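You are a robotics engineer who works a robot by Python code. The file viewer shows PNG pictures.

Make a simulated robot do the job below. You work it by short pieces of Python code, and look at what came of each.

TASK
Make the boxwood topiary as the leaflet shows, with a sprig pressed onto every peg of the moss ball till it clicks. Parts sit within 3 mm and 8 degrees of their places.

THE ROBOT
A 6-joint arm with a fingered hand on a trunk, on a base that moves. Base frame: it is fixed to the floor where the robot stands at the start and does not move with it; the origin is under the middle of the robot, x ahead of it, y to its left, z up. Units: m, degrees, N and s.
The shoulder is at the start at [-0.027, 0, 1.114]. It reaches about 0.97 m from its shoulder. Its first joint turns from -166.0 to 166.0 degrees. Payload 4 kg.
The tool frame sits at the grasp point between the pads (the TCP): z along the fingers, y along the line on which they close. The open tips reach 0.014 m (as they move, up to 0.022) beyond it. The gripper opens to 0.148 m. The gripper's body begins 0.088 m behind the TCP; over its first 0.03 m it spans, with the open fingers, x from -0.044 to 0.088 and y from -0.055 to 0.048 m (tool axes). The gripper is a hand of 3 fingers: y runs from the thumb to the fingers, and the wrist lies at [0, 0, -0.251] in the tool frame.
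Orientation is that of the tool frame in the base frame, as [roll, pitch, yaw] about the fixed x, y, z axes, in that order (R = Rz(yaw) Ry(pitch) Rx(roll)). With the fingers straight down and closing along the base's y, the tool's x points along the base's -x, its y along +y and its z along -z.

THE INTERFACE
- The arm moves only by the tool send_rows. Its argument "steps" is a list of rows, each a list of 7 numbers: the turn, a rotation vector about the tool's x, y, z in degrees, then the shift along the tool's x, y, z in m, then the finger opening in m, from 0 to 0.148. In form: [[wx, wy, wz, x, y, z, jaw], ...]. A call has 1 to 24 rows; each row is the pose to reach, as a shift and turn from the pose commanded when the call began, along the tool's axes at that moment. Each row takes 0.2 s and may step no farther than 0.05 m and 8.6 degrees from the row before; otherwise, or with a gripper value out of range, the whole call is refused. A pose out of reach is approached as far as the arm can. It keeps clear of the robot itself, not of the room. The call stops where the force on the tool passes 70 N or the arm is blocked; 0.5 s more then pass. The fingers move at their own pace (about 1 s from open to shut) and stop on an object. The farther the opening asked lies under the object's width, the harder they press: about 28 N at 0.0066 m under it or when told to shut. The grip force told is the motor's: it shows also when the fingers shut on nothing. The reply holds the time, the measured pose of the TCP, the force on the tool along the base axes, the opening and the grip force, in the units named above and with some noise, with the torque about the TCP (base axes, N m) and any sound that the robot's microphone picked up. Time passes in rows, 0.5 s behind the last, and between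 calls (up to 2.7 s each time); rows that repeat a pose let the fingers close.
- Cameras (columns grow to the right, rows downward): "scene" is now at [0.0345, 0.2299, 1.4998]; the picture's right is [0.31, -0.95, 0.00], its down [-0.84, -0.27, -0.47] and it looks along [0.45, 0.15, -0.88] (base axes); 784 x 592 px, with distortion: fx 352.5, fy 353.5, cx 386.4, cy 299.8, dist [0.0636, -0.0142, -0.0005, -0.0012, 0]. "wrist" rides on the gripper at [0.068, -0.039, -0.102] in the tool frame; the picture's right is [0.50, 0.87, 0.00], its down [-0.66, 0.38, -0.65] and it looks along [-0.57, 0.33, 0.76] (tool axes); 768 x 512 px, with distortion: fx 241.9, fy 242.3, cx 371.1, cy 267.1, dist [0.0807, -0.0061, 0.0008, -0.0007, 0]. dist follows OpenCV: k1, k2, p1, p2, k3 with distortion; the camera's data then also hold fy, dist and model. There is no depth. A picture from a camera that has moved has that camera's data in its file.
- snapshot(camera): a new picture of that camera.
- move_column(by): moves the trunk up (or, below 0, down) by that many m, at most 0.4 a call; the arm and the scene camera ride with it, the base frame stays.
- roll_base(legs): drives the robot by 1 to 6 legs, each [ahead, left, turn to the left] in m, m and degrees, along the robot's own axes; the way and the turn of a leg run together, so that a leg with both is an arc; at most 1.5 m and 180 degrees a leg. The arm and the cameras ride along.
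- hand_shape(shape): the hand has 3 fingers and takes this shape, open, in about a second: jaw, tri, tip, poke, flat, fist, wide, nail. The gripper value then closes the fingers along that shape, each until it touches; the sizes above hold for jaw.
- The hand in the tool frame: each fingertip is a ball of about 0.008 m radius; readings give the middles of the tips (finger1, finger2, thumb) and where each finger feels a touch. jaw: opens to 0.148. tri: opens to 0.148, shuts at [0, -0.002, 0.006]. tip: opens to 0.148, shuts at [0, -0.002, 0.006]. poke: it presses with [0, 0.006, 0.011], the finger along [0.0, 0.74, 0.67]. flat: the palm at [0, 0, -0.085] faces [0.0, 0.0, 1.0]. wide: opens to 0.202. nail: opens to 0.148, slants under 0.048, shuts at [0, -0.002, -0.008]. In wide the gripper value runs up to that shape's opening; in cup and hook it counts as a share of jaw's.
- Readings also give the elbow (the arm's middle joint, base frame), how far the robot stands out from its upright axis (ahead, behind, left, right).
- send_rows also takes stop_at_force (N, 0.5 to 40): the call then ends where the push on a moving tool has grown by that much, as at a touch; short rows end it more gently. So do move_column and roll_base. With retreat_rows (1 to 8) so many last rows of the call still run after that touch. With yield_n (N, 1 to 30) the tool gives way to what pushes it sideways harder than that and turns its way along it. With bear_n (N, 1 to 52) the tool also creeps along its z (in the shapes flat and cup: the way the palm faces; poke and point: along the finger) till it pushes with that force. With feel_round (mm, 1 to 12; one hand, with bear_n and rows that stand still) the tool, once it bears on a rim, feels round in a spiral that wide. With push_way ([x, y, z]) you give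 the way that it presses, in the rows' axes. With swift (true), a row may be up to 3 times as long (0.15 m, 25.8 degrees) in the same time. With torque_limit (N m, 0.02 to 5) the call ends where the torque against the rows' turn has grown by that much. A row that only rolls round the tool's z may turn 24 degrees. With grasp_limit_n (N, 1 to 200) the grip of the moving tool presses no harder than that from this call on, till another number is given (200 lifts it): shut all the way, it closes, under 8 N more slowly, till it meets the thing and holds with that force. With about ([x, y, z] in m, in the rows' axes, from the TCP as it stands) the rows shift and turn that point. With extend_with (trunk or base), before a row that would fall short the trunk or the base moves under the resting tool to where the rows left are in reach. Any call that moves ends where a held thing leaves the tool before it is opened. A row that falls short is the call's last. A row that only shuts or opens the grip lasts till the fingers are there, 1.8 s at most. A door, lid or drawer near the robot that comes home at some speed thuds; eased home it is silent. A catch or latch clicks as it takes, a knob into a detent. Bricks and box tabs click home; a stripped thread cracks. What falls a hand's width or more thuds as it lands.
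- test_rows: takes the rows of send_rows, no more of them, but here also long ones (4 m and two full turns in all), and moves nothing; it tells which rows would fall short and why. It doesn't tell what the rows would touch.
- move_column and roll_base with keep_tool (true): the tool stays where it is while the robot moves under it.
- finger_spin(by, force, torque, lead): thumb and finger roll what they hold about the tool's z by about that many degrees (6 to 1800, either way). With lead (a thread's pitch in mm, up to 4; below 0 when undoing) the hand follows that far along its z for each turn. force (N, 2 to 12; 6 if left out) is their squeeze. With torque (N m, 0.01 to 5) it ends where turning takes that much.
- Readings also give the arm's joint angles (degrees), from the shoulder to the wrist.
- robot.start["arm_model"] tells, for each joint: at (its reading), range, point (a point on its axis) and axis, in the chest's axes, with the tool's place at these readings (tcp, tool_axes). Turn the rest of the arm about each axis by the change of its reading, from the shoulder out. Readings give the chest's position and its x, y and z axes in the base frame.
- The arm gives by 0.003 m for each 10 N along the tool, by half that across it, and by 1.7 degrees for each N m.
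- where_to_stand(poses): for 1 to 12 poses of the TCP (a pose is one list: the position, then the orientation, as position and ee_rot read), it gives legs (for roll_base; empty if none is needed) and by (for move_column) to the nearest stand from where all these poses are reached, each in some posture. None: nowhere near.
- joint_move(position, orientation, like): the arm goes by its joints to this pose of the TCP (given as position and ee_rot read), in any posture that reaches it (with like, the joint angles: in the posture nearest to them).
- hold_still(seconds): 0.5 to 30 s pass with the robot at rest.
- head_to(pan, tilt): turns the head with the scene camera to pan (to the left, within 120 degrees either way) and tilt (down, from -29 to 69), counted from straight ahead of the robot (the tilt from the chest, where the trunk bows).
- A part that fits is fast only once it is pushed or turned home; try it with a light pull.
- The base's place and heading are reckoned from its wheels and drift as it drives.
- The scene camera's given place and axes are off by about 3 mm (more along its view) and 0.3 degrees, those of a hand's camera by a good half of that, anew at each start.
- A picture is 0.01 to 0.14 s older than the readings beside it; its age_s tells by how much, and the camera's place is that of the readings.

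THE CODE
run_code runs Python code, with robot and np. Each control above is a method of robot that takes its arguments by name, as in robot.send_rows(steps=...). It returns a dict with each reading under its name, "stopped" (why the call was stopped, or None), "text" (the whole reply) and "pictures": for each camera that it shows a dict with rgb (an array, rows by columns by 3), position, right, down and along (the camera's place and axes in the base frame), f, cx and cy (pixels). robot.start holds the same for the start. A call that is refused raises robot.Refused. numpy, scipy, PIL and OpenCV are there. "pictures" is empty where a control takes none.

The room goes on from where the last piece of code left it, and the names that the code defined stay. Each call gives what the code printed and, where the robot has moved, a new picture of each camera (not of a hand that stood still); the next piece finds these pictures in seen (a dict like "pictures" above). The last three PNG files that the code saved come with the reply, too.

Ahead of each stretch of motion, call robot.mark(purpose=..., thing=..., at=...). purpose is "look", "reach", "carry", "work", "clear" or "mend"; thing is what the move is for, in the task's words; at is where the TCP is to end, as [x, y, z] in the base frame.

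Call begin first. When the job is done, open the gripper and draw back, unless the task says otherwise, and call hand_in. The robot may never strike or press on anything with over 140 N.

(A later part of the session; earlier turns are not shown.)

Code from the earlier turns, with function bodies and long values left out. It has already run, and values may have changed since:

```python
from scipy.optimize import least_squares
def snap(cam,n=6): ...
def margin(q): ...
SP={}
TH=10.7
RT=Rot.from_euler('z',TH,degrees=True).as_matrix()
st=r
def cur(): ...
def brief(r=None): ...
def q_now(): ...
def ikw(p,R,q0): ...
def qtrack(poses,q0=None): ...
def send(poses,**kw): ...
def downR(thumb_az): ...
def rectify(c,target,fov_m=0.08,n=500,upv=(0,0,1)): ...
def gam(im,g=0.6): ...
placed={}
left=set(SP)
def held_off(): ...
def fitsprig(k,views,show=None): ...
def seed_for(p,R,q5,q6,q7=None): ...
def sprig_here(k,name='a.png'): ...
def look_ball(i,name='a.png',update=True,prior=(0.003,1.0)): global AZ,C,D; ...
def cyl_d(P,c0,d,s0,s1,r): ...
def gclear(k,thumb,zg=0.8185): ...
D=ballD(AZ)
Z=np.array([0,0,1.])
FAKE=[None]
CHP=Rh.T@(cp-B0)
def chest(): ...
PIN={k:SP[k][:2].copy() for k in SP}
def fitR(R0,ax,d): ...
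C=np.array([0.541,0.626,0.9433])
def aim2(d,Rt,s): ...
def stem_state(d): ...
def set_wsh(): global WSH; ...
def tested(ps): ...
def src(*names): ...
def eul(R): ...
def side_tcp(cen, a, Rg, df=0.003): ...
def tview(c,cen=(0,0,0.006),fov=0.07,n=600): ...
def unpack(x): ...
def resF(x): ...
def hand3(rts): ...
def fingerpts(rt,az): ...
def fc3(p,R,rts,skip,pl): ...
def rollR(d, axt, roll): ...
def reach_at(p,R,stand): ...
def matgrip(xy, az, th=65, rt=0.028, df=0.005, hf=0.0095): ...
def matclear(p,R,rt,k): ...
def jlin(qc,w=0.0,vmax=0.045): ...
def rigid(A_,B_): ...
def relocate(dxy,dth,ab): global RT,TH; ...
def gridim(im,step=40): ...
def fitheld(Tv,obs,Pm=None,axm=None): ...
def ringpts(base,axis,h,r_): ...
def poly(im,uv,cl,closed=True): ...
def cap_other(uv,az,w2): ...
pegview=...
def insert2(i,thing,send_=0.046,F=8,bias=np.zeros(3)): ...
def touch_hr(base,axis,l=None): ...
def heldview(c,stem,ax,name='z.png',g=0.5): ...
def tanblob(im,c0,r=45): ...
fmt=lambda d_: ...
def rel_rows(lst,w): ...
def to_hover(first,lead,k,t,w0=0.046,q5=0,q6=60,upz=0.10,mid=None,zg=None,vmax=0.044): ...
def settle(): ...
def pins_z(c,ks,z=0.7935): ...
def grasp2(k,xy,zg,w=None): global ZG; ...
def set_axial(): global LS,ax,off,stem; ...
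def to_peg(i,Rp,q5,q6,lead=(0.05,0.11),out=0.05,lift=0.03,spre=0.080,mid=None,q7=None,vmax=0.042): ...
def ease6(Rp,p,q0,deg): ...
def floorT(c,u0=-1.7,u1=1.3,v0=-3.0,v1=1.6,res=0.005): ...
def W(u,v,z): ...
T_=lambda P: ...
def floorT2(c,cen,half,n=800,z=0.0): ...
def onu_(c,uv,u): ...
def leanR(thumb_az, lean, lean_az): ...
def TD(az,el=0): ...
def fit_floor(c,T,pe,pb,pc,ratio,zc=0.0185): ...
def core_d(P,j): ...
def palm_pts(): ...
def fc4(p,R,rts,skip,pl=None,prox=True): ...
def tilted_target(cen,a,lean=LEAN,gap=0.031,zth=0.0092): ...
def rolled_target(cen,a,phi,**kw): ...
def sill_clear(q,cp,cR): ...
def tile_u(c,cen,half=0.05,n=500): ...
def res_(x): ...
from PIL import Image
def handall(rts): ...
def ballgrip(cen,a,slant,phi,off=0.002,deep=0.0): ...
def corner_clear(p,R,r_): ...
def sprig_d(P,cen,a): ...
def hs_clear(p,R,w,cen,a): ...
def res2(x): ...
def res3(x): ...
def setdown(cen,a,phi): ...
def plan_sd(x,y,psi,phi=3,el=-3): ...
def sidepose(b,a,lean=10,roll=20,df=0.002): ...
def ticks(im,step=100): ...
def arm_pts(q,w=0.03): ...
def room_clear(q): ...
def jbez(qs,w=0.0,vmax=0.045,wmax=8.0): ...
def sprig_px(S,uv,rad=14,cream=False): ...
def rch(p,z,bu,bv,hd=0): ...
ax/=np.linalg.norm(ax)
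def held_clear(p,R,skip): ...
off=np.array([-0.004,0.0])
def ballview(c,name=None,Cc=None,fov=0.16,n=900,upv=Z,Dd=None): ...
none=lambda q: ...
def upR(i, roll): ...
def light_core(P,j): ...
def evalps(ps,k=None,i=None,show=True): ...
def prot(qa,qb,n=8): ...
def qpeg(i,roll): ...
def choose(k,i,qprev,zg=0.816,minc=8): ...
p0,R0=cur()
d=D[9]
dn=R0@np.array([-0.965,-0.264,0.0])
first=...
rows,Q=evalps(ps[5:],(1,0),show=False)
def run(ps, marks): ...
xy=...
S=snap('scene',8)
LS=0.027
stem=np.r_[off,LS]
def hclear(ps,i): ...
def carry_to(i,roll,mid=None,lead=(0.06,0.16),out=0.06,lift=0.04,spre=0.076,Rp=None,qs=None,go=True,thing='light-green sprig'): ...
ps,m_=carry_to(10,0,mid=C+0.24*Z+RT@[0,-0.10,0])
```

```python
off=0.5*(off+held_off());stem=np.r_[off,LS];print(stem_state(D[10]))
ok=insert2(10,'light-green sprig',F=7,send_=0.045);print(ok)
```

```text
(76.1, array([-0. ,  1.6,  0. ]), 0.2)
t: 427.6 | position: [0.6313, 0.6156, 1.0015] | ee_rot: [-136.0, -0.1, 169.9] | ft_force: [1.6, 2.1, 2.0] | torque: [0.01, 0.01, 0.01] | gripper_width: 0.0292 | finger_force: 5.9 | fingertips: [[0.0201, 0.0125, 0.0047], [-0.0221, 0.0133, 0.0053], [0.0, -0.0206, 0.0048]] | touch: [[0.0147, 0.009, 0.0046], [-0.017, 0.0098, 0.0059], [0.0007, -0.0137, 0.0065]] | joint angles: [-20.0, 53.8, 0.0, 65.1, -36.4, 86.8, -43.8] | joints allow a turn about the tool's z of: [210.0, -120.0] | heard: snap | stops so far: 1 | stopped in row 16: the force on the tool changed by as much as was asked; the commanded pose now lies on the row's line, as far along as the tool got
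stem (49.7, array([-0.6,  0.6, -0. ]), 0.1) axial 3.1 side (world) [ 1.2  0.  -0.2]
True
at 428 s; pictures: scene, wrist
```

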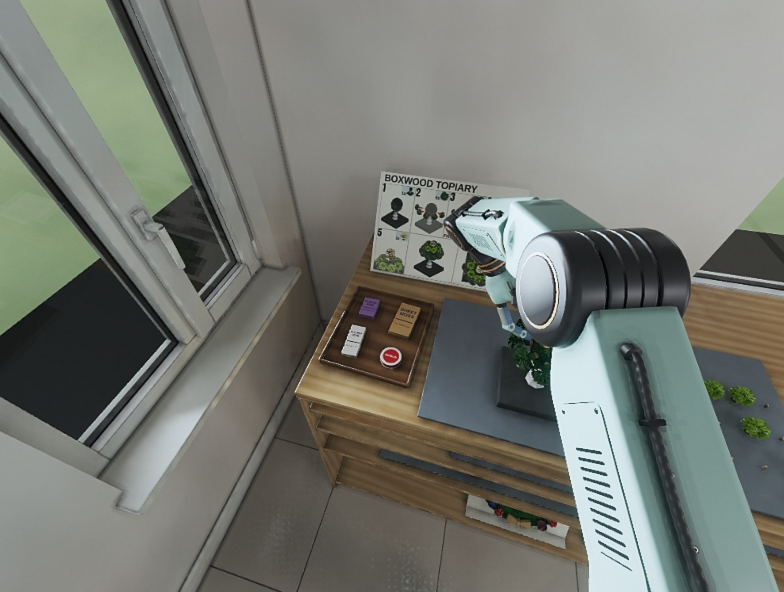

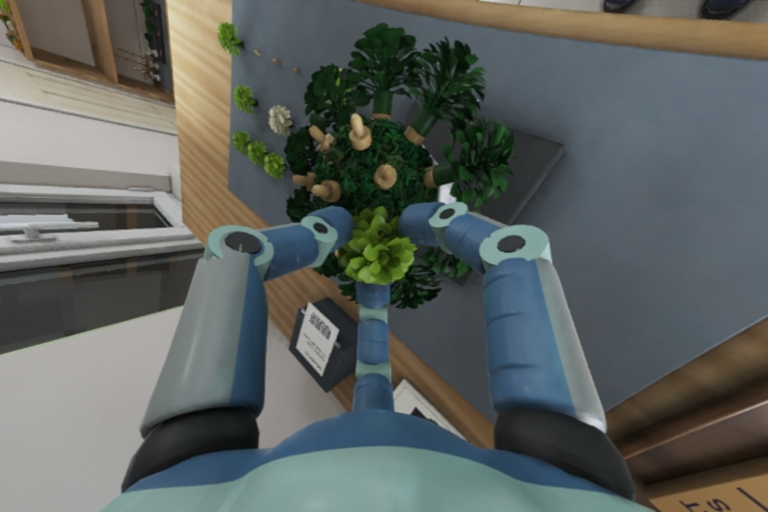

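```python
placed[10]=C+0.072*D[10]
def leave_to(i,k,t,mid=None,upz=0.13,lead=None,w=0.043):
    p0,R0=cur();d=D[i];sh=R0@np.r_[off,0]*0.7
    first=[(p0,R0,0.037),(p0+sh+0.001*d,R0,w),(p0+sh+0.010*d,R0,w),(p0+sh+0.028*d,R0,w)]
    ps=to_hover(first,lead or [0.04*d,0.04*d+0.07*Z],k,t,w0=w,q6=45,mid=mid,upz=upz)
    rows,Q=evalps(ps[4:],k,None,show=False)
    print(len(ps),[fc4(p,R,[w_/2+0.008]*3,i)[1][0] for p,R,w_ in first],rows[:,:2].min(1).round(),rows.min(0).round(),Q[-1].round(),'step',np.abs(np.diff(Q[:,:6],axis=0)).max().round())
    return ps,rows[:,:4].min()
_qc={}
o=choose((2,0),11,q_now())
for x in o[:3]+[x for x in o if x[5]!=o[0][5]][:2]: print(x)
t,roll=o[0][3],o[0][5];k=(2,0)
ps,m_=leave_to(10,k,t,mid=C+0.22*Z+RT@[-0.02,-0.11,0])
if m_>6 and tested(ps[:24]):
    run(ps,[(0,'clear','light-green sprig on peg'),(5,'reach','light-green sprig',np.r_[SP[k][:2],0.816])])
    print(settle());xy,Hs=sprig_here(k)
```

```text
(95, 57, 62, 275, 56.6, 0, [23.0, 52.0, 95.0, 3.0, 29.0, -120.0], [-25.0, 29.0, 115.0, -70.0, 48.0, -45.0])
(95, 59, 60, 280, 53.0, 0, [23.0, 52.0, 95.0, 3.0, 29.0, -125.0], [-25.0, 29.0, 115.0, -70.0, 48.0, -45.0])
(96, 55, 64, 270, 60.8, 0, [23.0, 52.0, 95.0, 3.0, 29.0, -115.0], [-25.0, 29.0, 115.0, -70.0, 48.0, -45.0])
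(106, 67, 63, 210, 56.5, 120, [23.0, 52.0, 95.0, 3.0, 29.0, -55.0], [-25.0, 29.0, 115.0, -70.0, 48.0, 75.0])
(106, 65, 66, 215, 60.2, 120, [23.0, 52.0, 95.0, 3.0, 29.0, -60.0], [-25.0, 29.0, 115.0, -70.0, 48.0, 75.0])
18 [13.3, 11.6, 17.9, 30.9] [25. 40. 48. 59. 60. 59. 58. 54. 58. 62. 71. 79. 83. 83.] [ 48.  25.  65.  79.  56. 257. 125. 219.  20.   0.] [  23.   47.   97.    3.   33. -120.    0.] step 9.0
every row is in reach
t: 432.5 | position: [0.575, 0.3472, 0.8578] | ee_rot: [-179.9, -0.1, -171.2] | ft_force: [0.2, -0.1, -1.1] | torque: [0.01, 0.0, 0.01] | gripper_width: 0.0485 | finger_force: 0.1 | fingertips: [[0.0276, 0.0161, 0.0063], [-0.0284, 0.0159, 0.0062], [-0.0009, -0.0336, 0.0054]] | joint angles: [23.0, 46.9, 0.0, 96.1, 2.6, 33.3, -120.1] | joints allow a turn about the tool's z of: [290.0, -50.0] | stops so far: 1
[ 0.2  0.9 -0.4]
(2, 0) moved [ 2.2 -0.8] [90]
at 433 s; pictures: scene, wrist, a.png
```

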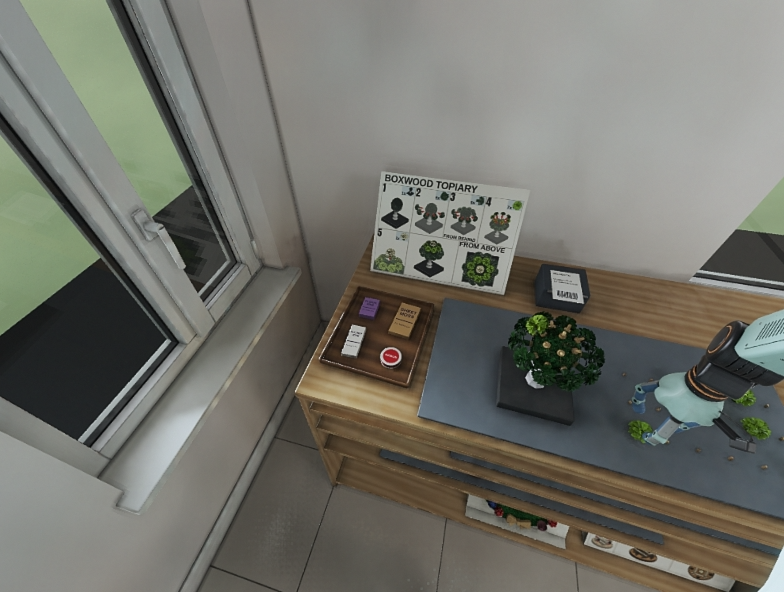

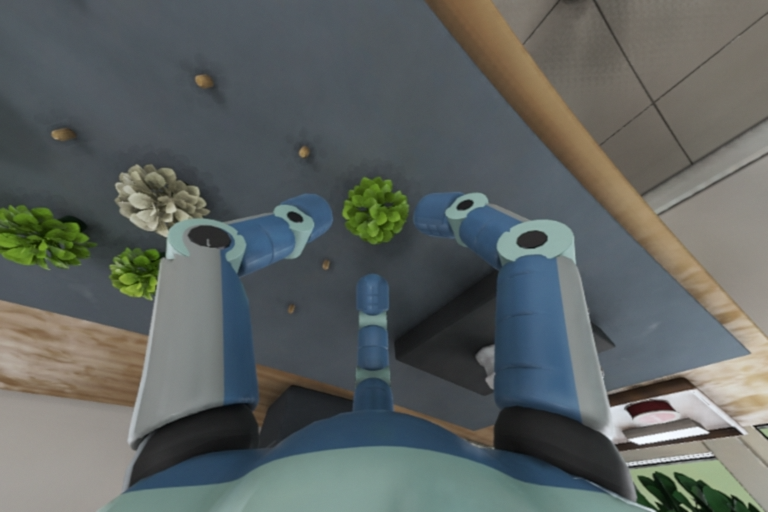

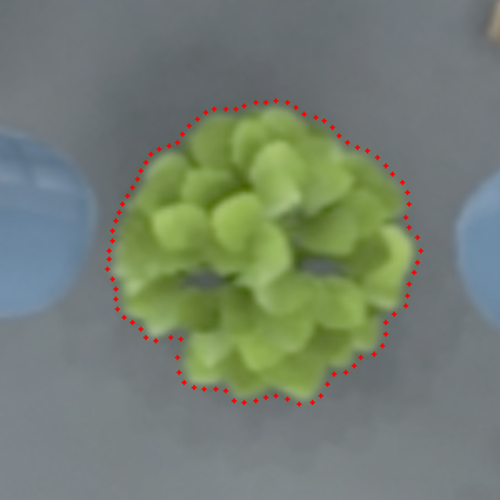

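```python
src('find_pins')
def pin_fix(c,verbose=True):
    ks=[k for k in SP if k not in left];o=pins_z(c,ks);ks=list(o)
    if len(ks)<3: return None
    dd=np.array([np.r_[o[k],0.7935]-c['position'] for k in ks]);dd/=np.linalg.norm(dd,axis=1)[:,None]
    def r_(x):
        v=np.array([np.r_[PIN[k],0.7935] for k in ks])-c['position']-x;v/=np.linalg.norm(v,axis=1)[:,None]
        return np.cross(v,dd).ravel()*150
    f=least_squares(r_,np.zeros(3),loss='soft_l1',x_scale=1e-3)
    if verbose: print('true-read',(f.x*1000).round(1),len(ks),'rms mm',f.fun.std().round(2))
    return f.x
pin_fix(Hs)
print([settle() for _ in range(3)])
```

```text
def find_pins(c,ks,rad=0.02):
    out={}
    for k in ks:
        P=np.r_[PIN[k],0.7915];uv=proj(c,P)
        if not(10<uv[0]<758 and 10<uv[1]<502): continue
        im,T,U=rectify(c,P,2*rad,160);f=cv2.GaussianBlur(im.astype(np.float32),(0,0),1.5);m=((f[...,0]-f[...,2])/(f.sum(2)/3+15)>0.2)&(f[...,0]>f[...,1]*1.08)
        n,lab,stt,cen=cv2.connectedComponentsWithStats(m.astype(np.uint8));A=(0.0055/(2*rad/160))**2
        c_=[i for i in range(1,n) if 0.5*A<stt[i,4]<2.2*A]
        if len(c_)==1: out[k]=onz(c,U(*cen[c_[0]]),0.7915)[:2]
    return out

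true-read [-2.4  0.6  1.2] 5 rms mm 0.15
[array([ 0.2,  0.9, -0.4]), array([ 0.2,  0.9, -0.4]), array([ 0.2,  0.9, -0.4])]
at 433 s; pictures: none, as the robot has not moved
```

```python
def grip_ok():
    tt=np.array(st.get('touch',[]));tp=np.array(st['fingertips'])
    return len(tt)==3 and 0.027<st['gripper_width']<0.034 and np.abs(tt[:,2]-tp[:,2]).max()<0.0028
grasp2(k,xy,0.8158);set_axial();touch_hr(np.r_[xy,0.7889],Z);print(stem,grip_ok())
if grip_ok():
    ps,m_=carry_to(11,0,mid=C+0.21*Z+RT@[-0.05,-0.09,0])
    if m_>8 and tested(ps[:24]):
        run(ps,[(0,'carry','light-green sprig to its peg')]);print(settle(),held_off())
        Hc=look_ball(11,prior=(0.003,0.5))
```

```text
t: 434.7 | position: [0.574, 0.3483, 0.8166] | ee_rot: [-179.8, 0.0, -171.2] | ft_force: [0.0, 0.2, 0.2] | torque: [0.0, -0.02, 0.02] | gripper_width: 0.0294 | finger_force: 4.1 | fingertips: [[0.0206, 0.0121, 0.0065], [-0.021, 0.012, 0.0069], [-0.0006, -0.0219, 0.0062]] | touch: [[0.0161, 0.0101, 0.0062], [-0.0163, 0.0085, 0.006], [0.0012, -0.0156, 0.0059]] | joint angles: [22.8, 51.8, 0.0, 94.7, 2.8, 29.7, -120.2] | joints allow a turn about the tool's z of: [290.0, -50.0] | stops so far: 1
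off [-0.      0.0017] (array([-0.0002,  0.0014]), np.float64(0.023347980596513954)) (array([0.0003, 0.0021]), np.float64(0.01774251377915324)) settle [1.1 1.2 0.2]
   touch h,r 21.5 19.8  tip h,r 21.2 24.8
   touch h,r 21.7 16.3  tip h,r 20.8 22.1
   touch h,r 21.9 17.1  tip h,r 21.6 23.2
[-0.      0.0017  0.0277] True
16 hand [ 40.  22.  47.  76.  43. 261. 117. 206.  32.   0.] held [162. 155. 146. 129. 105.  84.  66.  57.  57.  60.  59.  55.  45.  28.  19.  19.] 96.0 [-26.  28. 115. -69.  49. -47.   0.] step 11.0
every row is in reach
t: 438.3 | position: [0.5749, 0.6176, 1.0196] | ee_rot: [-136.2, -0.1, -138.4] | ft_force: [-0.1, 0.3, -0.1] | torque: [0.02, 0.0, 0.01] | gripper_width: 0.0303 | finger_force: 4.0 | fingertips: [[0.0206, 0.0121, 0.0065], [-0.021, 0.012, 0.0069], [-0.0002, -0.0235, 0.0068]] | touch: [[0.016, 0.0098, 0.0063], [-0.0158, 0.0077, 0.0059], [0.0008, -0.0171, 0.0059]] | joint angles: [-26.1, 27.5, 0.0, 115.3, -68.9, 48.6, -46.9] | joints allow a turn about the tool's z of: [220.0, -120.0] | stops so far: 1
[0.9 0.2 2.8] [0.0001 0.0005]
ball [ 0.623   0.5632  0.9425 93.145 ] rms 0.47 {11: 5, 12: 35, 13: 53, 14: 55, 15: 38, 16: 14, 17: 34}
ball [ 0.623   0.5632  0.9424 93.1312] rms 0.37 {11: 5, 12: 34, 13: 53, 14: 54, 15: 35, 16: 13, 17: 32}
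dC [ 0.8 -1.3 -2.7] dAZ 0.21
at 438 s; pictures: scene, wrist, a.png
```

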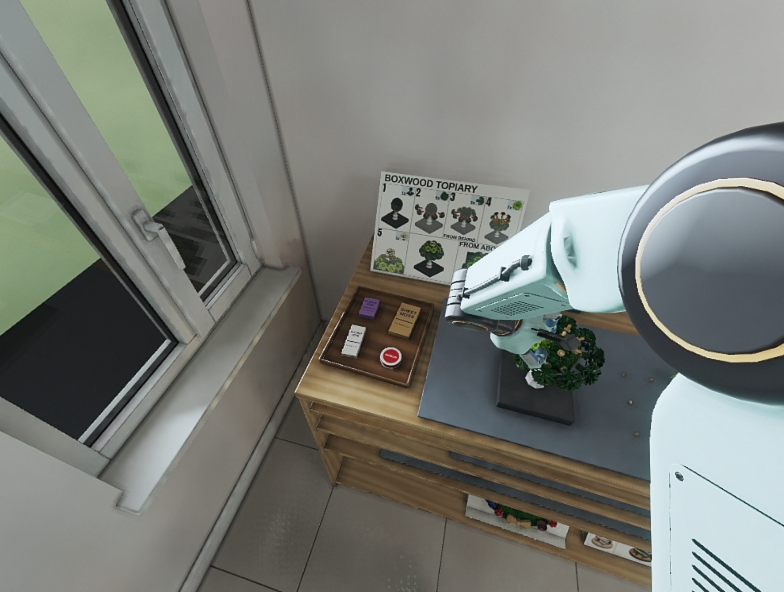

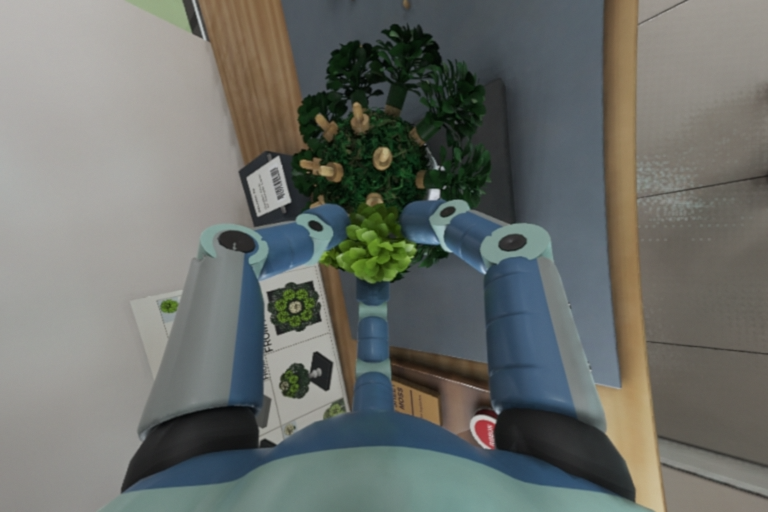

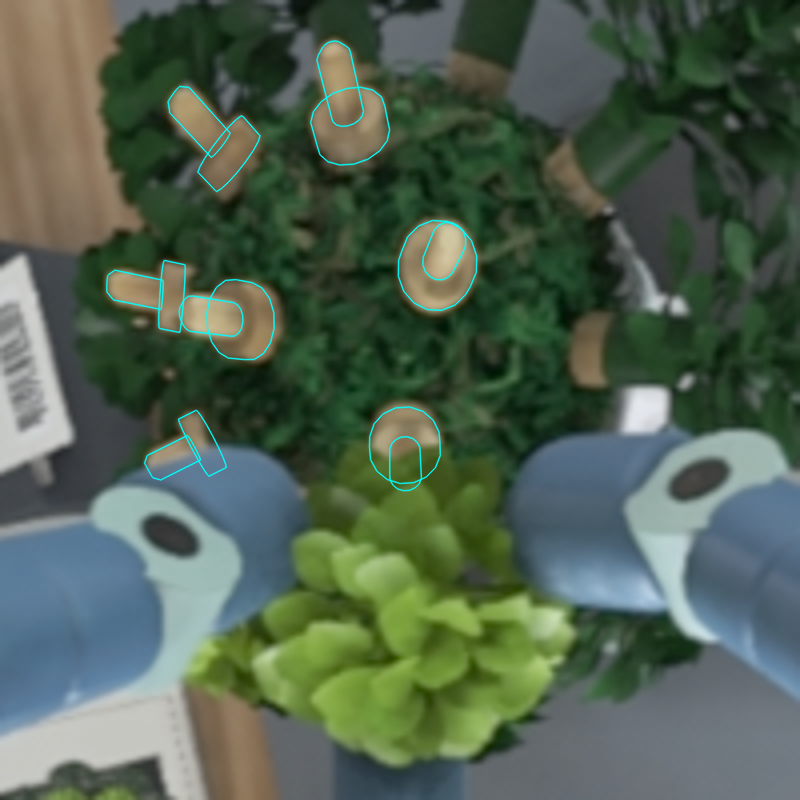

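```python
def insert3(i,thing='light-green sprig',send_=0.045,F=7,gl=8):
    d=D[i];p0,R0=cur();Rt=fitR(R0,ax,d);s0=stem_state(d)[0]/1000
    ss=(list(np.linspace(s0,0.0645,max(2,int(np.ceil((s0-0.0645)/0.005))+1))[1:]) if s0>0.0655 else [s0])+[min(s0,0.062)]+list(np.linspace(0.0605,send_,11))+[send_]
    ps=[(aim2(d,Rt,s),Rt,0.0) for s in ss]
    robot.mark(purpose="work",thing=thing+" onto its peg",at=[float(v) for v in aim2(d,Rt,0.05)])
    send(ps,stop_at_force=F,grasp_limit_n=gl);brief();f=np.array(st.get('mean force',st['ft_force']))
    print('stem',stem_state(d),'axial',round(float(f@d),1),'side (world)',(f-(f@d)*d).round(1))
    ok='snap' in st['text']
    if ok: placed[i]=C+0.072*D[i]
    return ok
off=0.25*off+0.75*held_off();stem=np.r_[off,LS];print(stem_state(D[11]))
ok=insert3(11);print(ok)
```

```text
(78.3, array([ 0. , -0.4, -0. ]), 0.2)
t: 442.1 | position: [0.5891, 0.603, 0.9985] | ee_rot: [-136.2, -0.1, -138.4] | ft_force: [0.7, 3.5, 0.7] | torque: [-0.01, 0.02, 0.03] | gripper_width: 0.031 | finger_force: 7.7 | fingertips: [[0.02, 0.0118, 0.0053], [-0.0207, 0.0119, 0.0069], [-0.0001, -0.021, 0.005]] | touch: [[0.0149, 0.0108, 0.005], [-0.016, 0.0094, 0.006], [0.0009, -0.0157, 0.0047]] | joint angles: [-23.3, 30.6, 0.0, 114.5, -72.6, 46.3, -44.7] | joints allow a turn about the tool's z of: [210.0, -120.0] | heard: snap | stops so far: 1 | stopped in row 16: the force on the tool changed by as much as was asked; the commanded pose now lies on the row's line, as far along as the tool got
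stem (49.0, array([-0.9, -0.4, -0. ]), 0.2) axial 2.0 side (world) [ 1.6  2.5 -0.7]
True
at 442 s; pictures: scene, wrist
```

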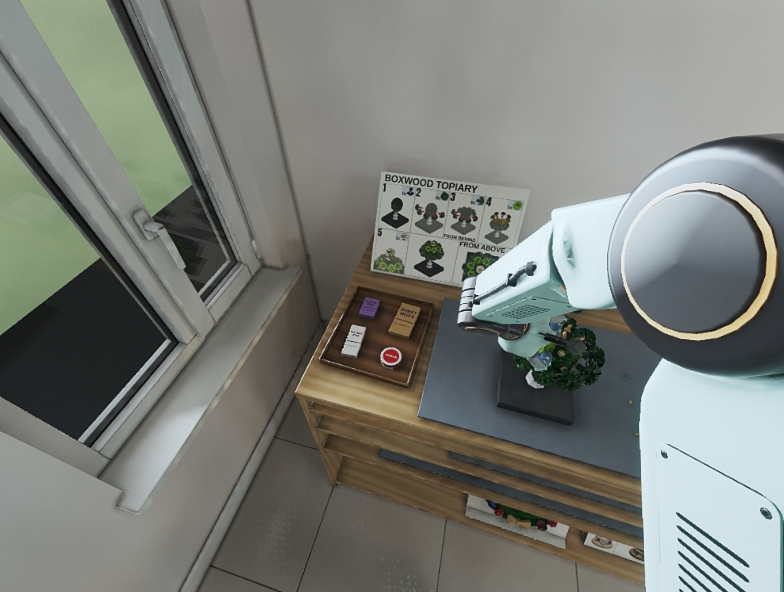

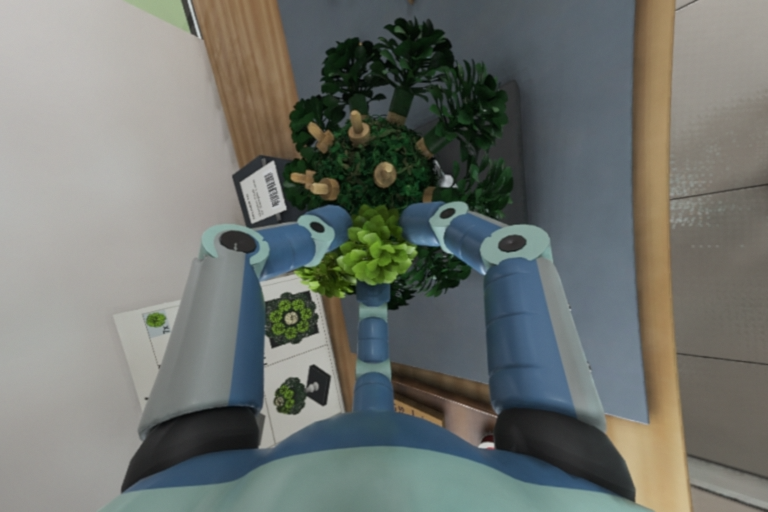

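```python
_qc={}
for roll in(0,120,240):
    Rp=upR(12,roll);pp=C+0.103*D[12];q=seed_for(pp,Rp,0,-20);q,e=ikw(pp,Rp,q);_qc[(12,roll)]=q
    print(roll,q.round(1),e,[ikw(C+s*D[12],Rp,q)[0].round().tolist() for s in(0.075,0.13)])
for k_ in((0,2),(1,4)):
    o=choose(k_,12,q_now())
    for x in o[:3]+[x for x in o if x[5]!=o[0][5]][:2]: print(k_,x)
for k_ in((0,3),(1,4),(0,2)):
    print(k_,[ (t,float(gclear(k_,t,0.816))) for t in range(0,120,10)])
print(robot.start['arm_model'])
```

```text
0 [ -0.9  15.  141.4   3.  -24.3 178.5] 6.798781387904194e-07 [[-1.0, 20.0, 138.0, 3.0, -26.0, 179.0], [-1.0, 10.0, 144.0, 4.0, -22.0, 178.0]]
120 [ -0.9  15.  141.4   3.  -24.3 -61.5] 6.802764306172165e-07 [[-1.0, 20.0, 138.0, 3.0, -26.0, -61.0], [-1.0, 10.0, 144.0, 4.0, -22.0, -62.0]]
240 [ -0.9  15.  141.4   3.  -24.3  58.5] 6.808181073410463e-07 [[-1.0, 20.0, 138.0, 3.0, -26.0, 59.0], [-1.0, 10.0, 144.0, 4.0, -22.0, 58.0]]
(0, 2) (127, 100, 48, 220, 13.9, 120, [26.0, 86.0, 18.0, 2.0, 72.0, -67.0], [-1.0, 15.0, 141.0, 3.0, -24.0, -62.0])
(0, 2) (127, 96, 47, 225, 10.3, 120, [26.0, 86.0, 18.0, 2.0, 72.0, -72.0], [-1.0, 15.0, 141.0, 3.0, -24.0, -62.0])
(0, 2) (132, 104, 50, 215, 14.7, 120, [26.0, 86.0, 18.0, 2.0, 72.0, -62.0], [-1.0, 15.0, 141.0, 3.0, -24.0, -62.0])
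(0, 2) (189, 104, 108, 215, 14.7, 240, [26.0, 86.0, 18.0, 2.0, 72.0, -62.0], [-1.0, 15.0, 141.0, 3.0, -24.0, 58.0])
(0, 2) (191, 100, 112, 220, 13.9, 240, [26.0, 86.0, 18.0, 2.0, 72.0, -67.0], [-1.0, 15.0, 141.0, 3.0, -24.0, 58.0])
(1, 4) (108, 70, 61, 275, 14.7, 120, [37.0, 82.0, 28.0, 3.0, 67.0, -133.0], [-1.0, 15.0, 141.0, 3.0, -24.0, -62.0])
(1, 4) (110, 69, 64, 280, 14.7, 120, [37.0, 82.0, 28.0, 3.0, 67.0, -138.0], [-1.0, 15.0, 141.0, 3.0, -24.0, -62.0])
(1, 4) (112, 71, 57, 270, 11.5, 120, [37.0, 82.0, 28.0, 3.0, 67.0, -128.0], [-1.0, 15.0, 141.0, 3.0, -24.0, -62.0])
(1, 4) (188, 137, 75, 175, 19.7, 240, [37.0, 82.0, 28.0, 3.0, 67.0, -33.0], [-1.0, 15.0, 141.0, 3.0, -24.0, 58.0])
(1, 4) (188, 133, 79, 180, 22.7, 240, [37.0, 82.0, 28.0, 3.0, 67.0, -38.0], [-1.0, 15.0, 141.0, 3.0, -24.0, 58.0])
(0, 3) [(0, -2.5), (10, -8.7), (20, -12.5), (30, -12.5), (40, -10.7), (50, -5.0), (60, -0.7), (70, -7.5), (80, -12.5), (90, -12.5), (100, -12.5), (110, -7.4)]
(1, 4) [(0, -1.4), (10, -0.2), (20, 4.0), (30, 10.6), (40, 12.8), (50, 15.2), (60, 20.3), (70, 25.3), (80, 17.2), (90, 9.8), (100, 3.9), (110, 0.3)]
(0, 2) [(0, -2.5), (10, -8.5), (20, -12.5), (30, -12.5), (40, -10.2), (50, -4.6), (60, 0.5), (70, 1.7), (80, 5.7), (90, 11.7), (100, 13.9), (110, 7.1)]
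{'at': [17.48, 6.83, 0.0, 110.89, 3.02, 54.48, -109.07], 'range': [[-164.0, 164.0], [-84.0, 118.0], [0.0, 0.0], [2.0, 147.0], [-164.0, 164.0], [-115.0, 115.0], [-172.0, 172.0]], 'point': [[0.03, 0.0, -0.1675], [0.03, 0.0, 0.0], [0.0427, -0.004, 0.1115], [0.1085, -0.0247, 0.3672], [0.2187, -0.0594, 0.3494], [0.4172, -0.1219, 0.2401], [0.4272, -0.1219, 0.1708]], 'axis': [[0.0, 0.0, -1.0], [0.3003, 0.9538, 0.0], [0.0, 0.0, 0.0], [0.3003, 0.9538, 0.0], [0.8444, -0.2658, -0.4651], [0.3233, 0.9452, 0.0467], [0.1428, 0.0, -0.9898]], 'slides': [False, False, False, False, False, False, False], 'tcp': [0.453, -0.1219, -0.008], 'tool_axes': [[-0.9898, 0.0, -0.1428], [0.0, 1.0, 0.0], [0.1428, 0.0, -0.9898]]}
at 442 s; pictures: none, as the robot has not moved
```

```python
k=(2,5);o=choose(k,12,q_now())
for x in o[:3]: print(x)
t,roll=o[0][3],o[0][5]
ps,m_=leave_to(11,k,t,mid=C+0.19*Z+RT@[-0.09,-0.13,0],upz=0.10)
if m_>6 and tested(ps[:24]):
    run(ps,[(0,'clear','light-green sprig on peg'),(5,'reach','light-green sprig',np.r_[SP[k][:2],0.816])])
    print(settle());xy,Hs=sprig_here(k);pin_fix(Hs)
```

```text
(106, 78, 52, 255, 22.2, 120, [45.0, 74.0, 44.0, 3.0, 59.0, -121.0], [-1.0, 15.0, 141.0, 3.0, -24.0, -62.0])
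(106, 76, 54, 260, 19.7, 120, [45.0, 74.0, 44.0, 3.0, 59.0, -126.0], [-1.0, 15.0, 141.0, 3.0, -24.0, -62.0])
(106, 74, 56, 265, 17.7, 120, [45.0, 74.0, 44.0, 3.0, 59.0, -131.0], [-1.0, 15.0, 141.0, 3.0, -24.0, -62.0])
22 [6.1, 7.3, 11.3, 22.5] [ 25.  35.  40.  58.  71.  85. 100. 116. 140. 172. 208. 245. 283. 313. 342. 360. 361. 361.] [ 49.  25.  65.  47.  56. 313. 192. 219.  32.   0.] [  45.   70.   47.    3.   61. -122.    0.] step 8.0
every row is in reach
t: 448.0 | position: [0.5856, 0.0655, 0.8597] | ee_rot: [-180.0, -0.1, 168.6] | ft_force: [0.4, 1.0, -0.5] | torque: [0.01, -0.01, 0.01] | gripper_width: 0.0503 | finger_force: 0.2 | fingertips: [[0.0279, 0.0153, 0.0053], [-0.0281, 0.0157, 0.0062], [0.0003, -0.0324, 0.0058]] | joint angles: [45.4, 69.9, 0.0, 45.7, 3.2, 61.6, -121.7] | joints allow a turn about the tool's z of: [290.0, -50.0] | stops so far: 1
[ 1.8 -0.4  1.9]
(2, 5) moved [3.5 0.4] [90]
true-read [-3.  -1.4  3.1] 6 rms mm 0.08
at 448 s; pictures: scene, wrist, a.png
```

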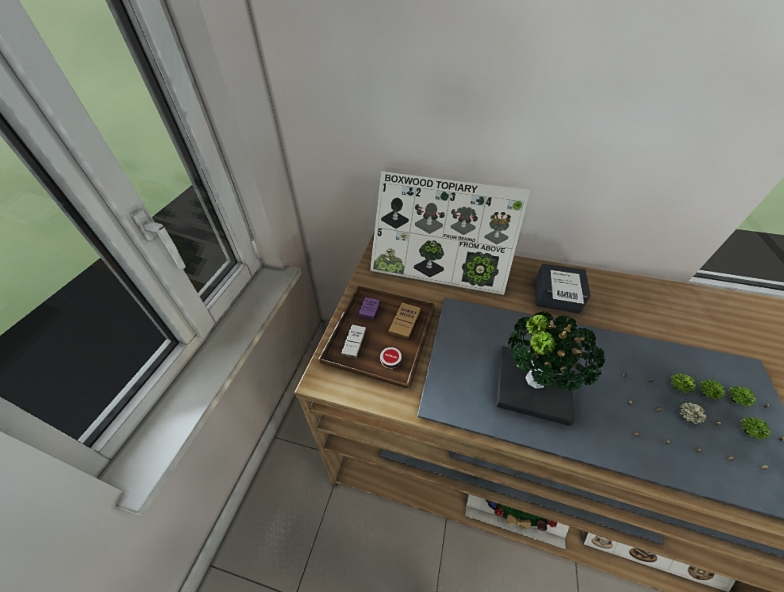

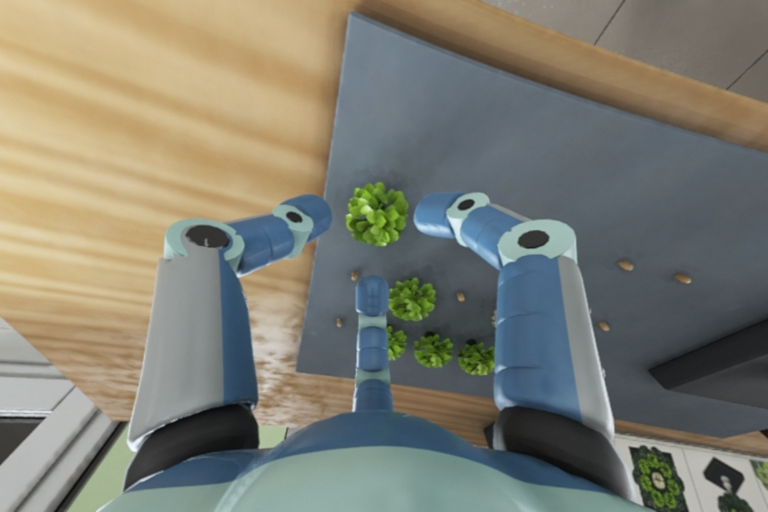

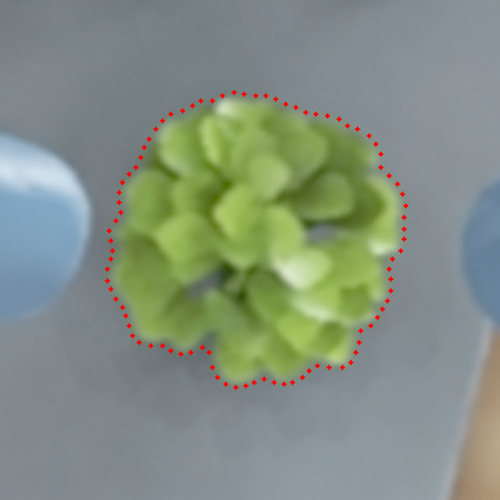

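```python
def locate(k,Hs):
    f=pin_fix(Hs);dz=0 if f is None else float(np.clip(f[2]-0.0013,-0.003,0.003))
    H2=dict(Hs);H2['position']=Hs['position']+dz*Z;o=fitsprig(k,[H2]);v=H2['position'][:2]-o[0];new=o[0]-0.0005*v/np.linalg.norm(v)
    print('sprig moved',((new-SP[k][:2])*1000).round(1),'dz',round(dz*1000,1));return new,dz
xy,dz=locate(k,Hs)
grasp2(k,xy,0.8158-dz);set_axial();LS=0.0272;stem=np.r_[off,LS];touch_hr(np.r_[xy,0.7889],Z);print(stem,grip_ok())
ps,m_=carry_to(12,120,mid=C+0.13*Z+RT@[-0.08,-0.17,0],lead=(0.05,0.12),out=0.02,lift=0.02,spre=0.074)
print(qtrack(ps).round().astype(int));tested(ps[:24])
```

```text
true-read [-3.  -1.4  3.1] 6 rms mm 0.08
sprig moved [4.4 0.8] dz 1.8
t: 450.5 | position: [0.59, 0.0699, 0.8143] | ee_rot: [-179.9, 0.0, 168.6] | ft_force: [0.0, -0.5, 0.1] | torque: [-0.01, -0.02, -0.01] | gripper_width: 0.0329 | finger_force: 4.6 | fingertips: [[0.0209, 0.0121, 0.0057], [-0.0208, 0.0119, 0.0053], [0.0003, -0.0221, 0.0051]] | touch: [[0.0155, 0.0085, 0.0064], [-0.016, 0.0092, 0.0053], [-0.0004, -0.016, 0.005]] | joint angles: [44.6, 75.2, 0.0, 42.5, 3.2, 59.3, -121.0] | joints allow a turn about the tool's z of: [290.0, -50.0] | stops so far: 1
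off [-0.0001  0.0014] (array([0.0001, 0.0013]), np.float64(0.023424679372478493)) (array([-0.0004,  0.0014]), np.float64(0.01741921257832044)) settle [ 0.8  0.2 -0.1]
   touch h,r 19.0 18.3  tip h,r 19.7 24.8
   touch h,r 20.1 17.0  tip h,r 20.1 22.5
   touch h,r 20.4 16.9  tip h,r 20.3 23.0
[-0.0001  0.0014  0.0272] True
19 hand [ 39.  22.  45.  44.  41. 330. 202. 203.   5.   0.] held [402. 399. 395. 379. 347. 313. 278. 243. 208. 175. 143. 112.  84.  61.  46.  37.  29.  18.  18.] 54.0 [ -1.  15. 141.   3. -25. -61.   0.] step 10.0
[[  45   75   43    3   59 -121    0]
 [  45   73   44    3   60 -121    0]
 [  45   72   45    3   60 -121    0]
 [  44   67   50    3   60 -120    0]
 [  43   60   59    3   57 -117    0]
 [  41   53   69    3   53 -114    0]
 [  38   47   79    3   49 -110    0]
 [  36   41   88    3   43 -106    0]
 [  33   35   96    3   37 -102    0]
 [  29   29  104    3   31  -97    0]
 [  26   24  112    3   25  -93    0]
 [  22   20  118    3   18  -88    0]
 [  18   16  125    3   10  -83    0]
 [  13   13  131    3    3  -78    0]
 [   8   11  136    3   -6  -72    0]
 [   3   11  140    3  -15  -67    0]
 [   0   13  142    3  -22  -63    0]
 [  -1   15  141    3  -25  -61    0]
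 [  -1   15  141    3  -25  -61    0]]
every row is in reach
at 450 s; pictures: scene, wrist
```

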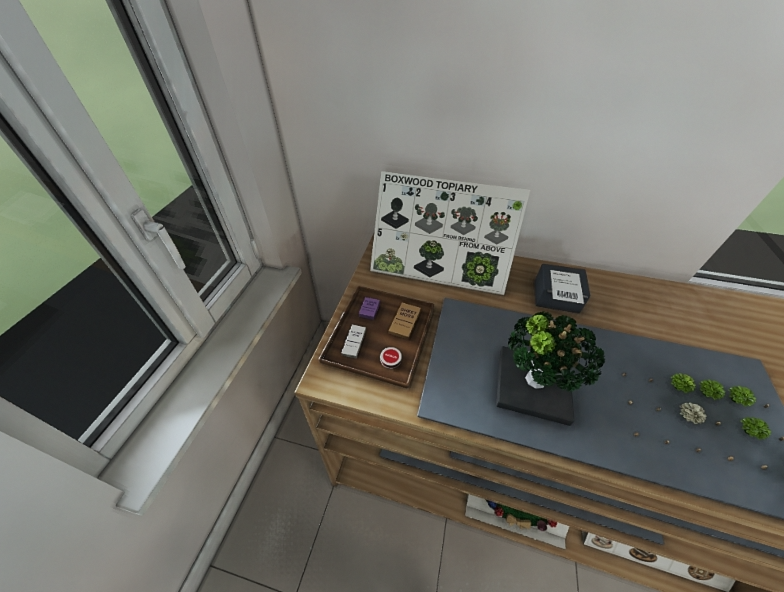

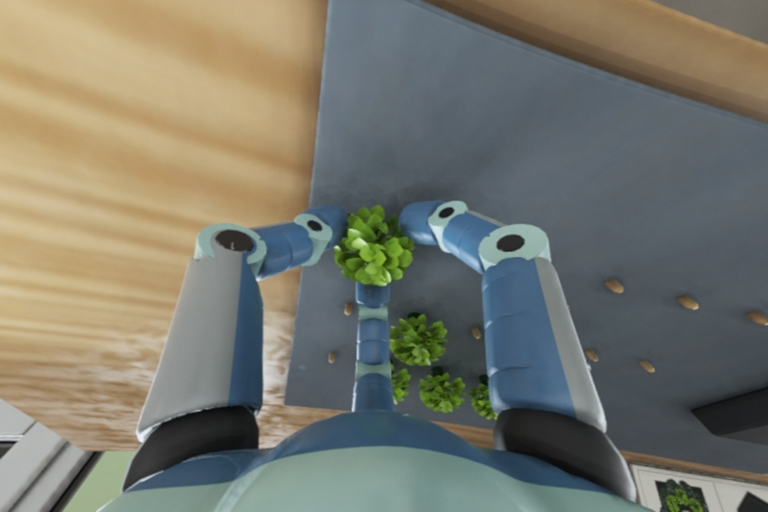

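```python
if grip_ok() and m_>8:
    run(ps,[(0,'carry','light-green sprig to its peg')]);print(settle(),held_off())
    Hc=look_ball(12,prior=(0.003,0.5))
```

```text
t: 454.7 | position: [0.552, 0.5588, 1.0146] | ee_rot: [154.3, 36.9, 144.5] | ft_force: [0.1, 0.2, 0.3] | torque: [-0.01, 0.06, -0.03] | gripper_width: 0.0326 | finger_force: 6.1 | fingertips: [[0.0202, 0.0123, 0.0049], [-0.0208, 0.0119, 0.0053], [0.0007, -0.0218, 0.0049]] | touch: [[0.0147, 0.0088, 0.0049], [-0.0164, 0.0096, 0.0045], [-0.0003, -0.0159, 0.0048]] | joint angles: [-0.8, 15.4, 0.0, 141.5, 2.7, -24.9, -61.4] | joints allow a turn about the tool's z of: [230.0, -110.0] | stops so far: 1
[-1.5  1.2 -0.3] [-0.0005  0.0014]
ball [ 0.623   0.5632  0.9424 93.1312] rms 0.0 {12: 0, 13: 0, 14: 0, 17: 0}
ball [ 0.623   0.5632  0.9424 93.1312] rms 0.0 {12: 0, 13: 0, 14: 0, 17: 0}
dC [0. 0. 0.] dAZ 0.0
at 455 s; pictures: scene, wrist, a.png
```

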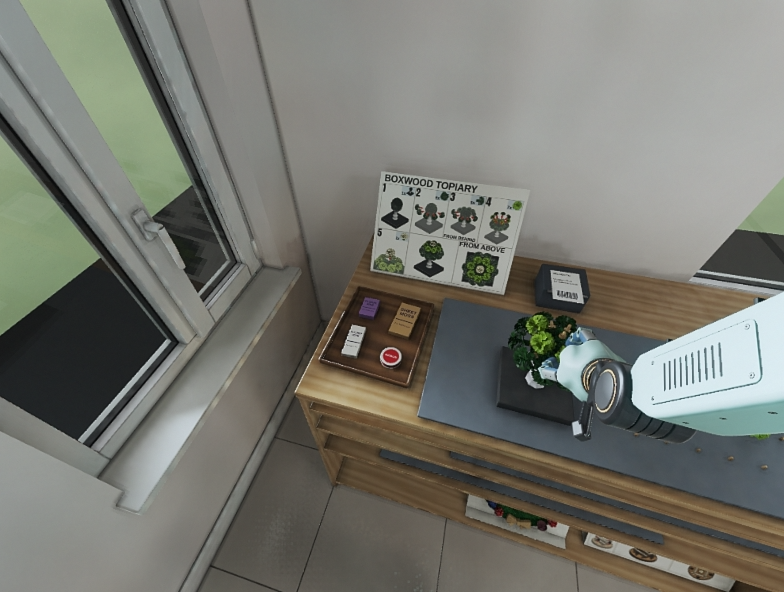

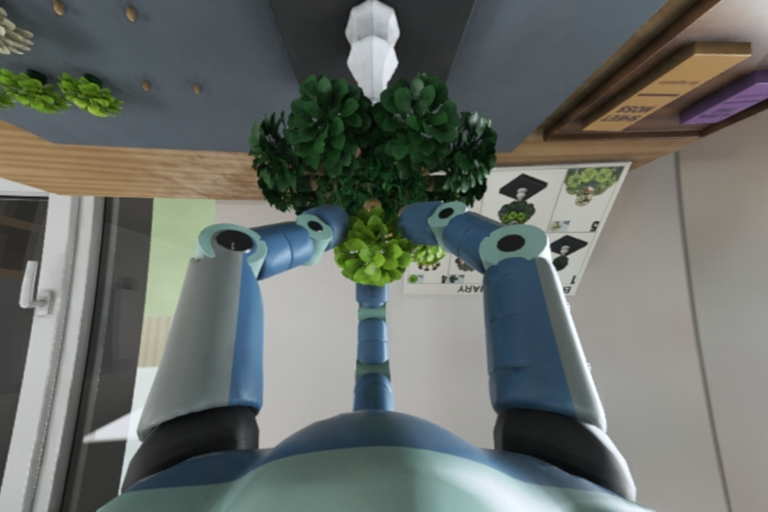

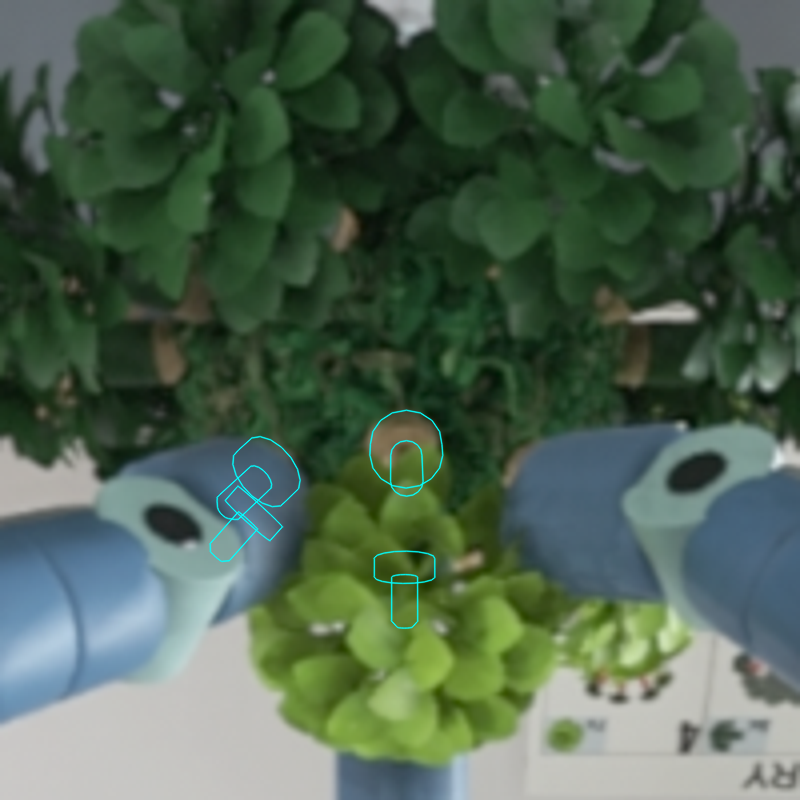

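```python
ims=[]
for j in(0,12,5):
    im,T,U=rectify(Hc,C+0.050*D[j],0.035,490,upv=Z);im=gam(im,0.5).copy()
    for h,r_ in ((0.046,0.0063),(0.05,0.0063),(0.062,0.0057)) if j!=12 else ((0.046,0.0063),(0.05,0.0063),(0.0604,0.0027)): poly(im,T(ringpts(C,D[j],h,r_)),(0,255,255))
    ims.append(ticks(im,70))
Image.fromarray(np.hstack(ims)).save('a.png')
print(pin_fix(Hc))
```

```text
None
at 455 s; pictures: a.png
```

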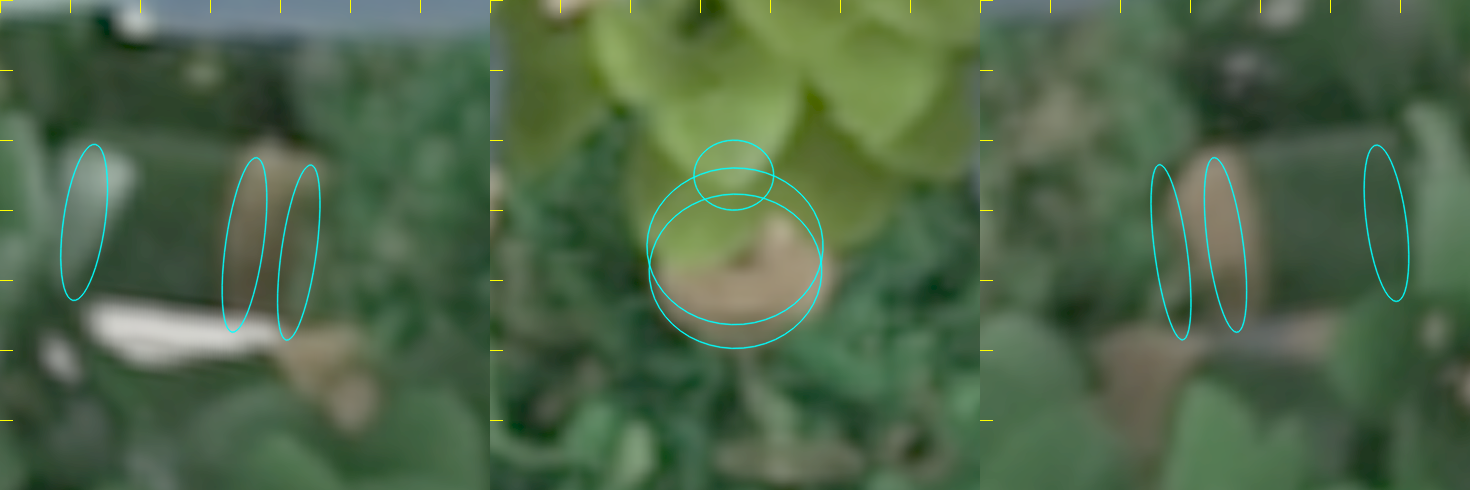

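```python
v=C-Hc['position'];v/=np.linalg.norm(v);rr=np.cross(v,Z);rr/=np.linalg.norm(rr);uu=np.cross(rr,v)
C=C-0.0014*v+0.0007*rr+0.0007*uu
off=0.4*off+0.6*held_off();stem=np.r_[off,LS];print(stem_state(D[12]))
ok=insert3(12);print(ok)
```

```text
(72.6, array([0.9, 0.9, 0. ]), 0.1)
t: 457.8 | position: [0.5705, 0.5602, 0.9959] | ee_rot: [154.2, 36.9, 144.5] | ft_force: [0.6, 2.3, 2.8] | torque: [0.0, -0.01, 0.04] | gripper_width: 0.0317 | finger_force: 7.6 | fingertips: [[0.0199, 0.0116, 0.0056], [-0.0208, 0.0121, 0.0046], [0.0007, -0.0218, 0.0049]] | touch: [[0.0157, 0.0087, 0.0062], [-0.0166, 0.0096, 0.0043], [0.0002, -0.0157, 0.0047]] | joint angles: [-0.4, 20.1, 0.0, 138.4, 1.5, -26.6, -60.7] | joints allow a turn about the tool's z of: [230.0, -110.0] | heard: snap | stops so far: 1
stem (46.3, array([0.7, 1.4, 0. ]), 0.2) axial 1.5 side (world) [1.7 2.4 1.7]
True
at 458 s; pictures: scene, wrist
```

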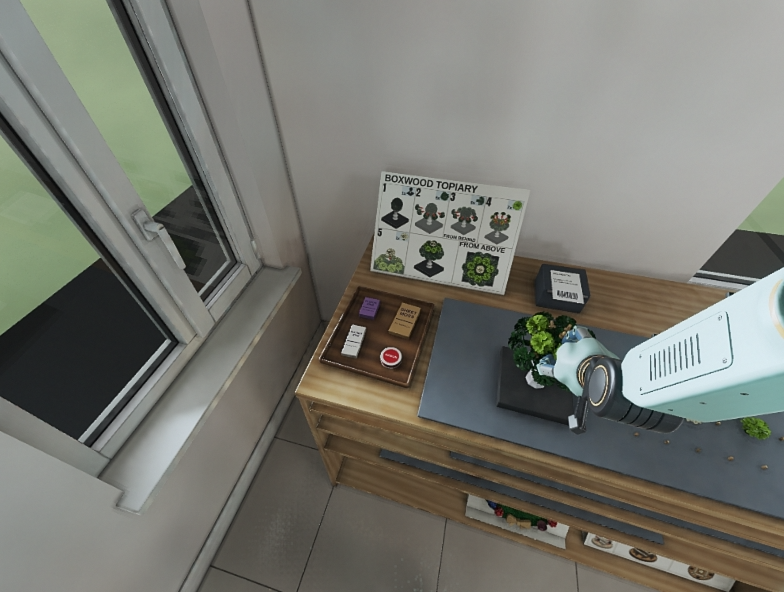

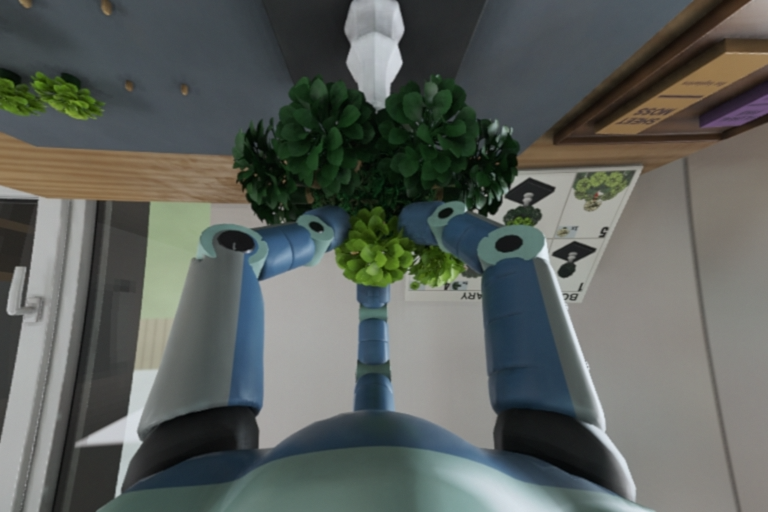

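```python
bx,by,bh=st['robot x, y, heading'];print(T_(np.array([bx,by,0])),bh-TH,chest()[0]-[bx,by,0],CHP)
for bu in(0.205,0.212):
  for bv in(0.48,0.50,0.52,0.54):
    FAKE[0]=(bu-WSH[0],bv-WSH[1],0);row=[]
    for i in(13,14,15,16):
        m=[]
        for s in(0.075,0.103,0.13):
            Rp=upR(i,0);q=seed_for(C+s*D[i],Rp,0 if i>14 else 60,90);q,e=ikw(C+s*D[i],Rp,q);m.append(round(float(margin(q)[:5].min()-1000*e),1))
        row.append(m)
    qs=[ikw(np.r_[SP[k][:2],0.816],downR(255),[30,70,50,0,60,-100])[0][2].round() for k in((0,4),(0,3),(1,4))]
    print(bu,bv,row,qs)
FAKE[0]=None
```

```text
[0.101 0.514 0.   ] -0.019112277651240017 [-0.0365 -0.0055  1.1703] [-0.0344 -0.0032  1.1718]
0.205 0.48 [[9.8, 9.2, 9.0], [43.0, 39.5, 36.0], [15.5, 9.9, 3.9], [11.7, 5.6, -1.6]] [np.float64(56.0), np.float64(67.0), np.float64(76.0)]
0.205 0.5 [[11.4, 11.0, 10.9], [41.5, 37.9, 34.3], [14.7, 9.0, 2.8], [12.7, 6.8, -0.0]] [np.float64(50.0), np.float64(64.0), np.float64(72.0)]
0.205 0.52 [[13.1, 12.9, 13.0], [39.9, 36.3, 32.6], [13.8, 8.0, 1.5], [13.6, 7.8, 1.3]] [np.float64(44.0), np.float64(59.0), np.float64(68.0)]
0.205 0.54 [[15.1, 15.0, 15.2], [38.3, 34.6, 30.9], [12.8, 6.9, 0.1], [14.4, 8.7, 2.4]] [np.float64(35.0), np.float64(54.0), np.float64(63.0)]
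0.212 0.48 [[8.7, 8.1, 8.0], [43.5, 40.0, 36.4], [16.7, 11.3, 5.6], [13.1, 7.2, 0.6]] [np.float64(58.0), np.float64(69.0), np.float64(78.0)]
0.212 0.5 [[10.3, 9.9, 9.9], [42.0, 38.4, 34.8], [15.9, 10.5, 4.6], [14.0, 8.3, 2.0]] [np.float64(53.0), np.float64(66.0), np.float64(74.0)]
0.212 0.52 [[12.0, 11.8, 12.0], [40.4, 36.8, 33.1], [15.1, 9.5, 3.4], [14.9, 9.3, 3.2]] [np.float64(47.0), np.float64(62.0), np.float64(69.0)]
0.212 0.54 [[14.0, 13.9, 14.3], [38.8, 35.1, 31.4], [14.1, 8.4, 2.1], [15.7, 10.2, 4.2]] [np.float64(39.0), np.float64(57.0), np.float64(64.0)]
at 458 s; pictures: none, as the robot has not moved
```

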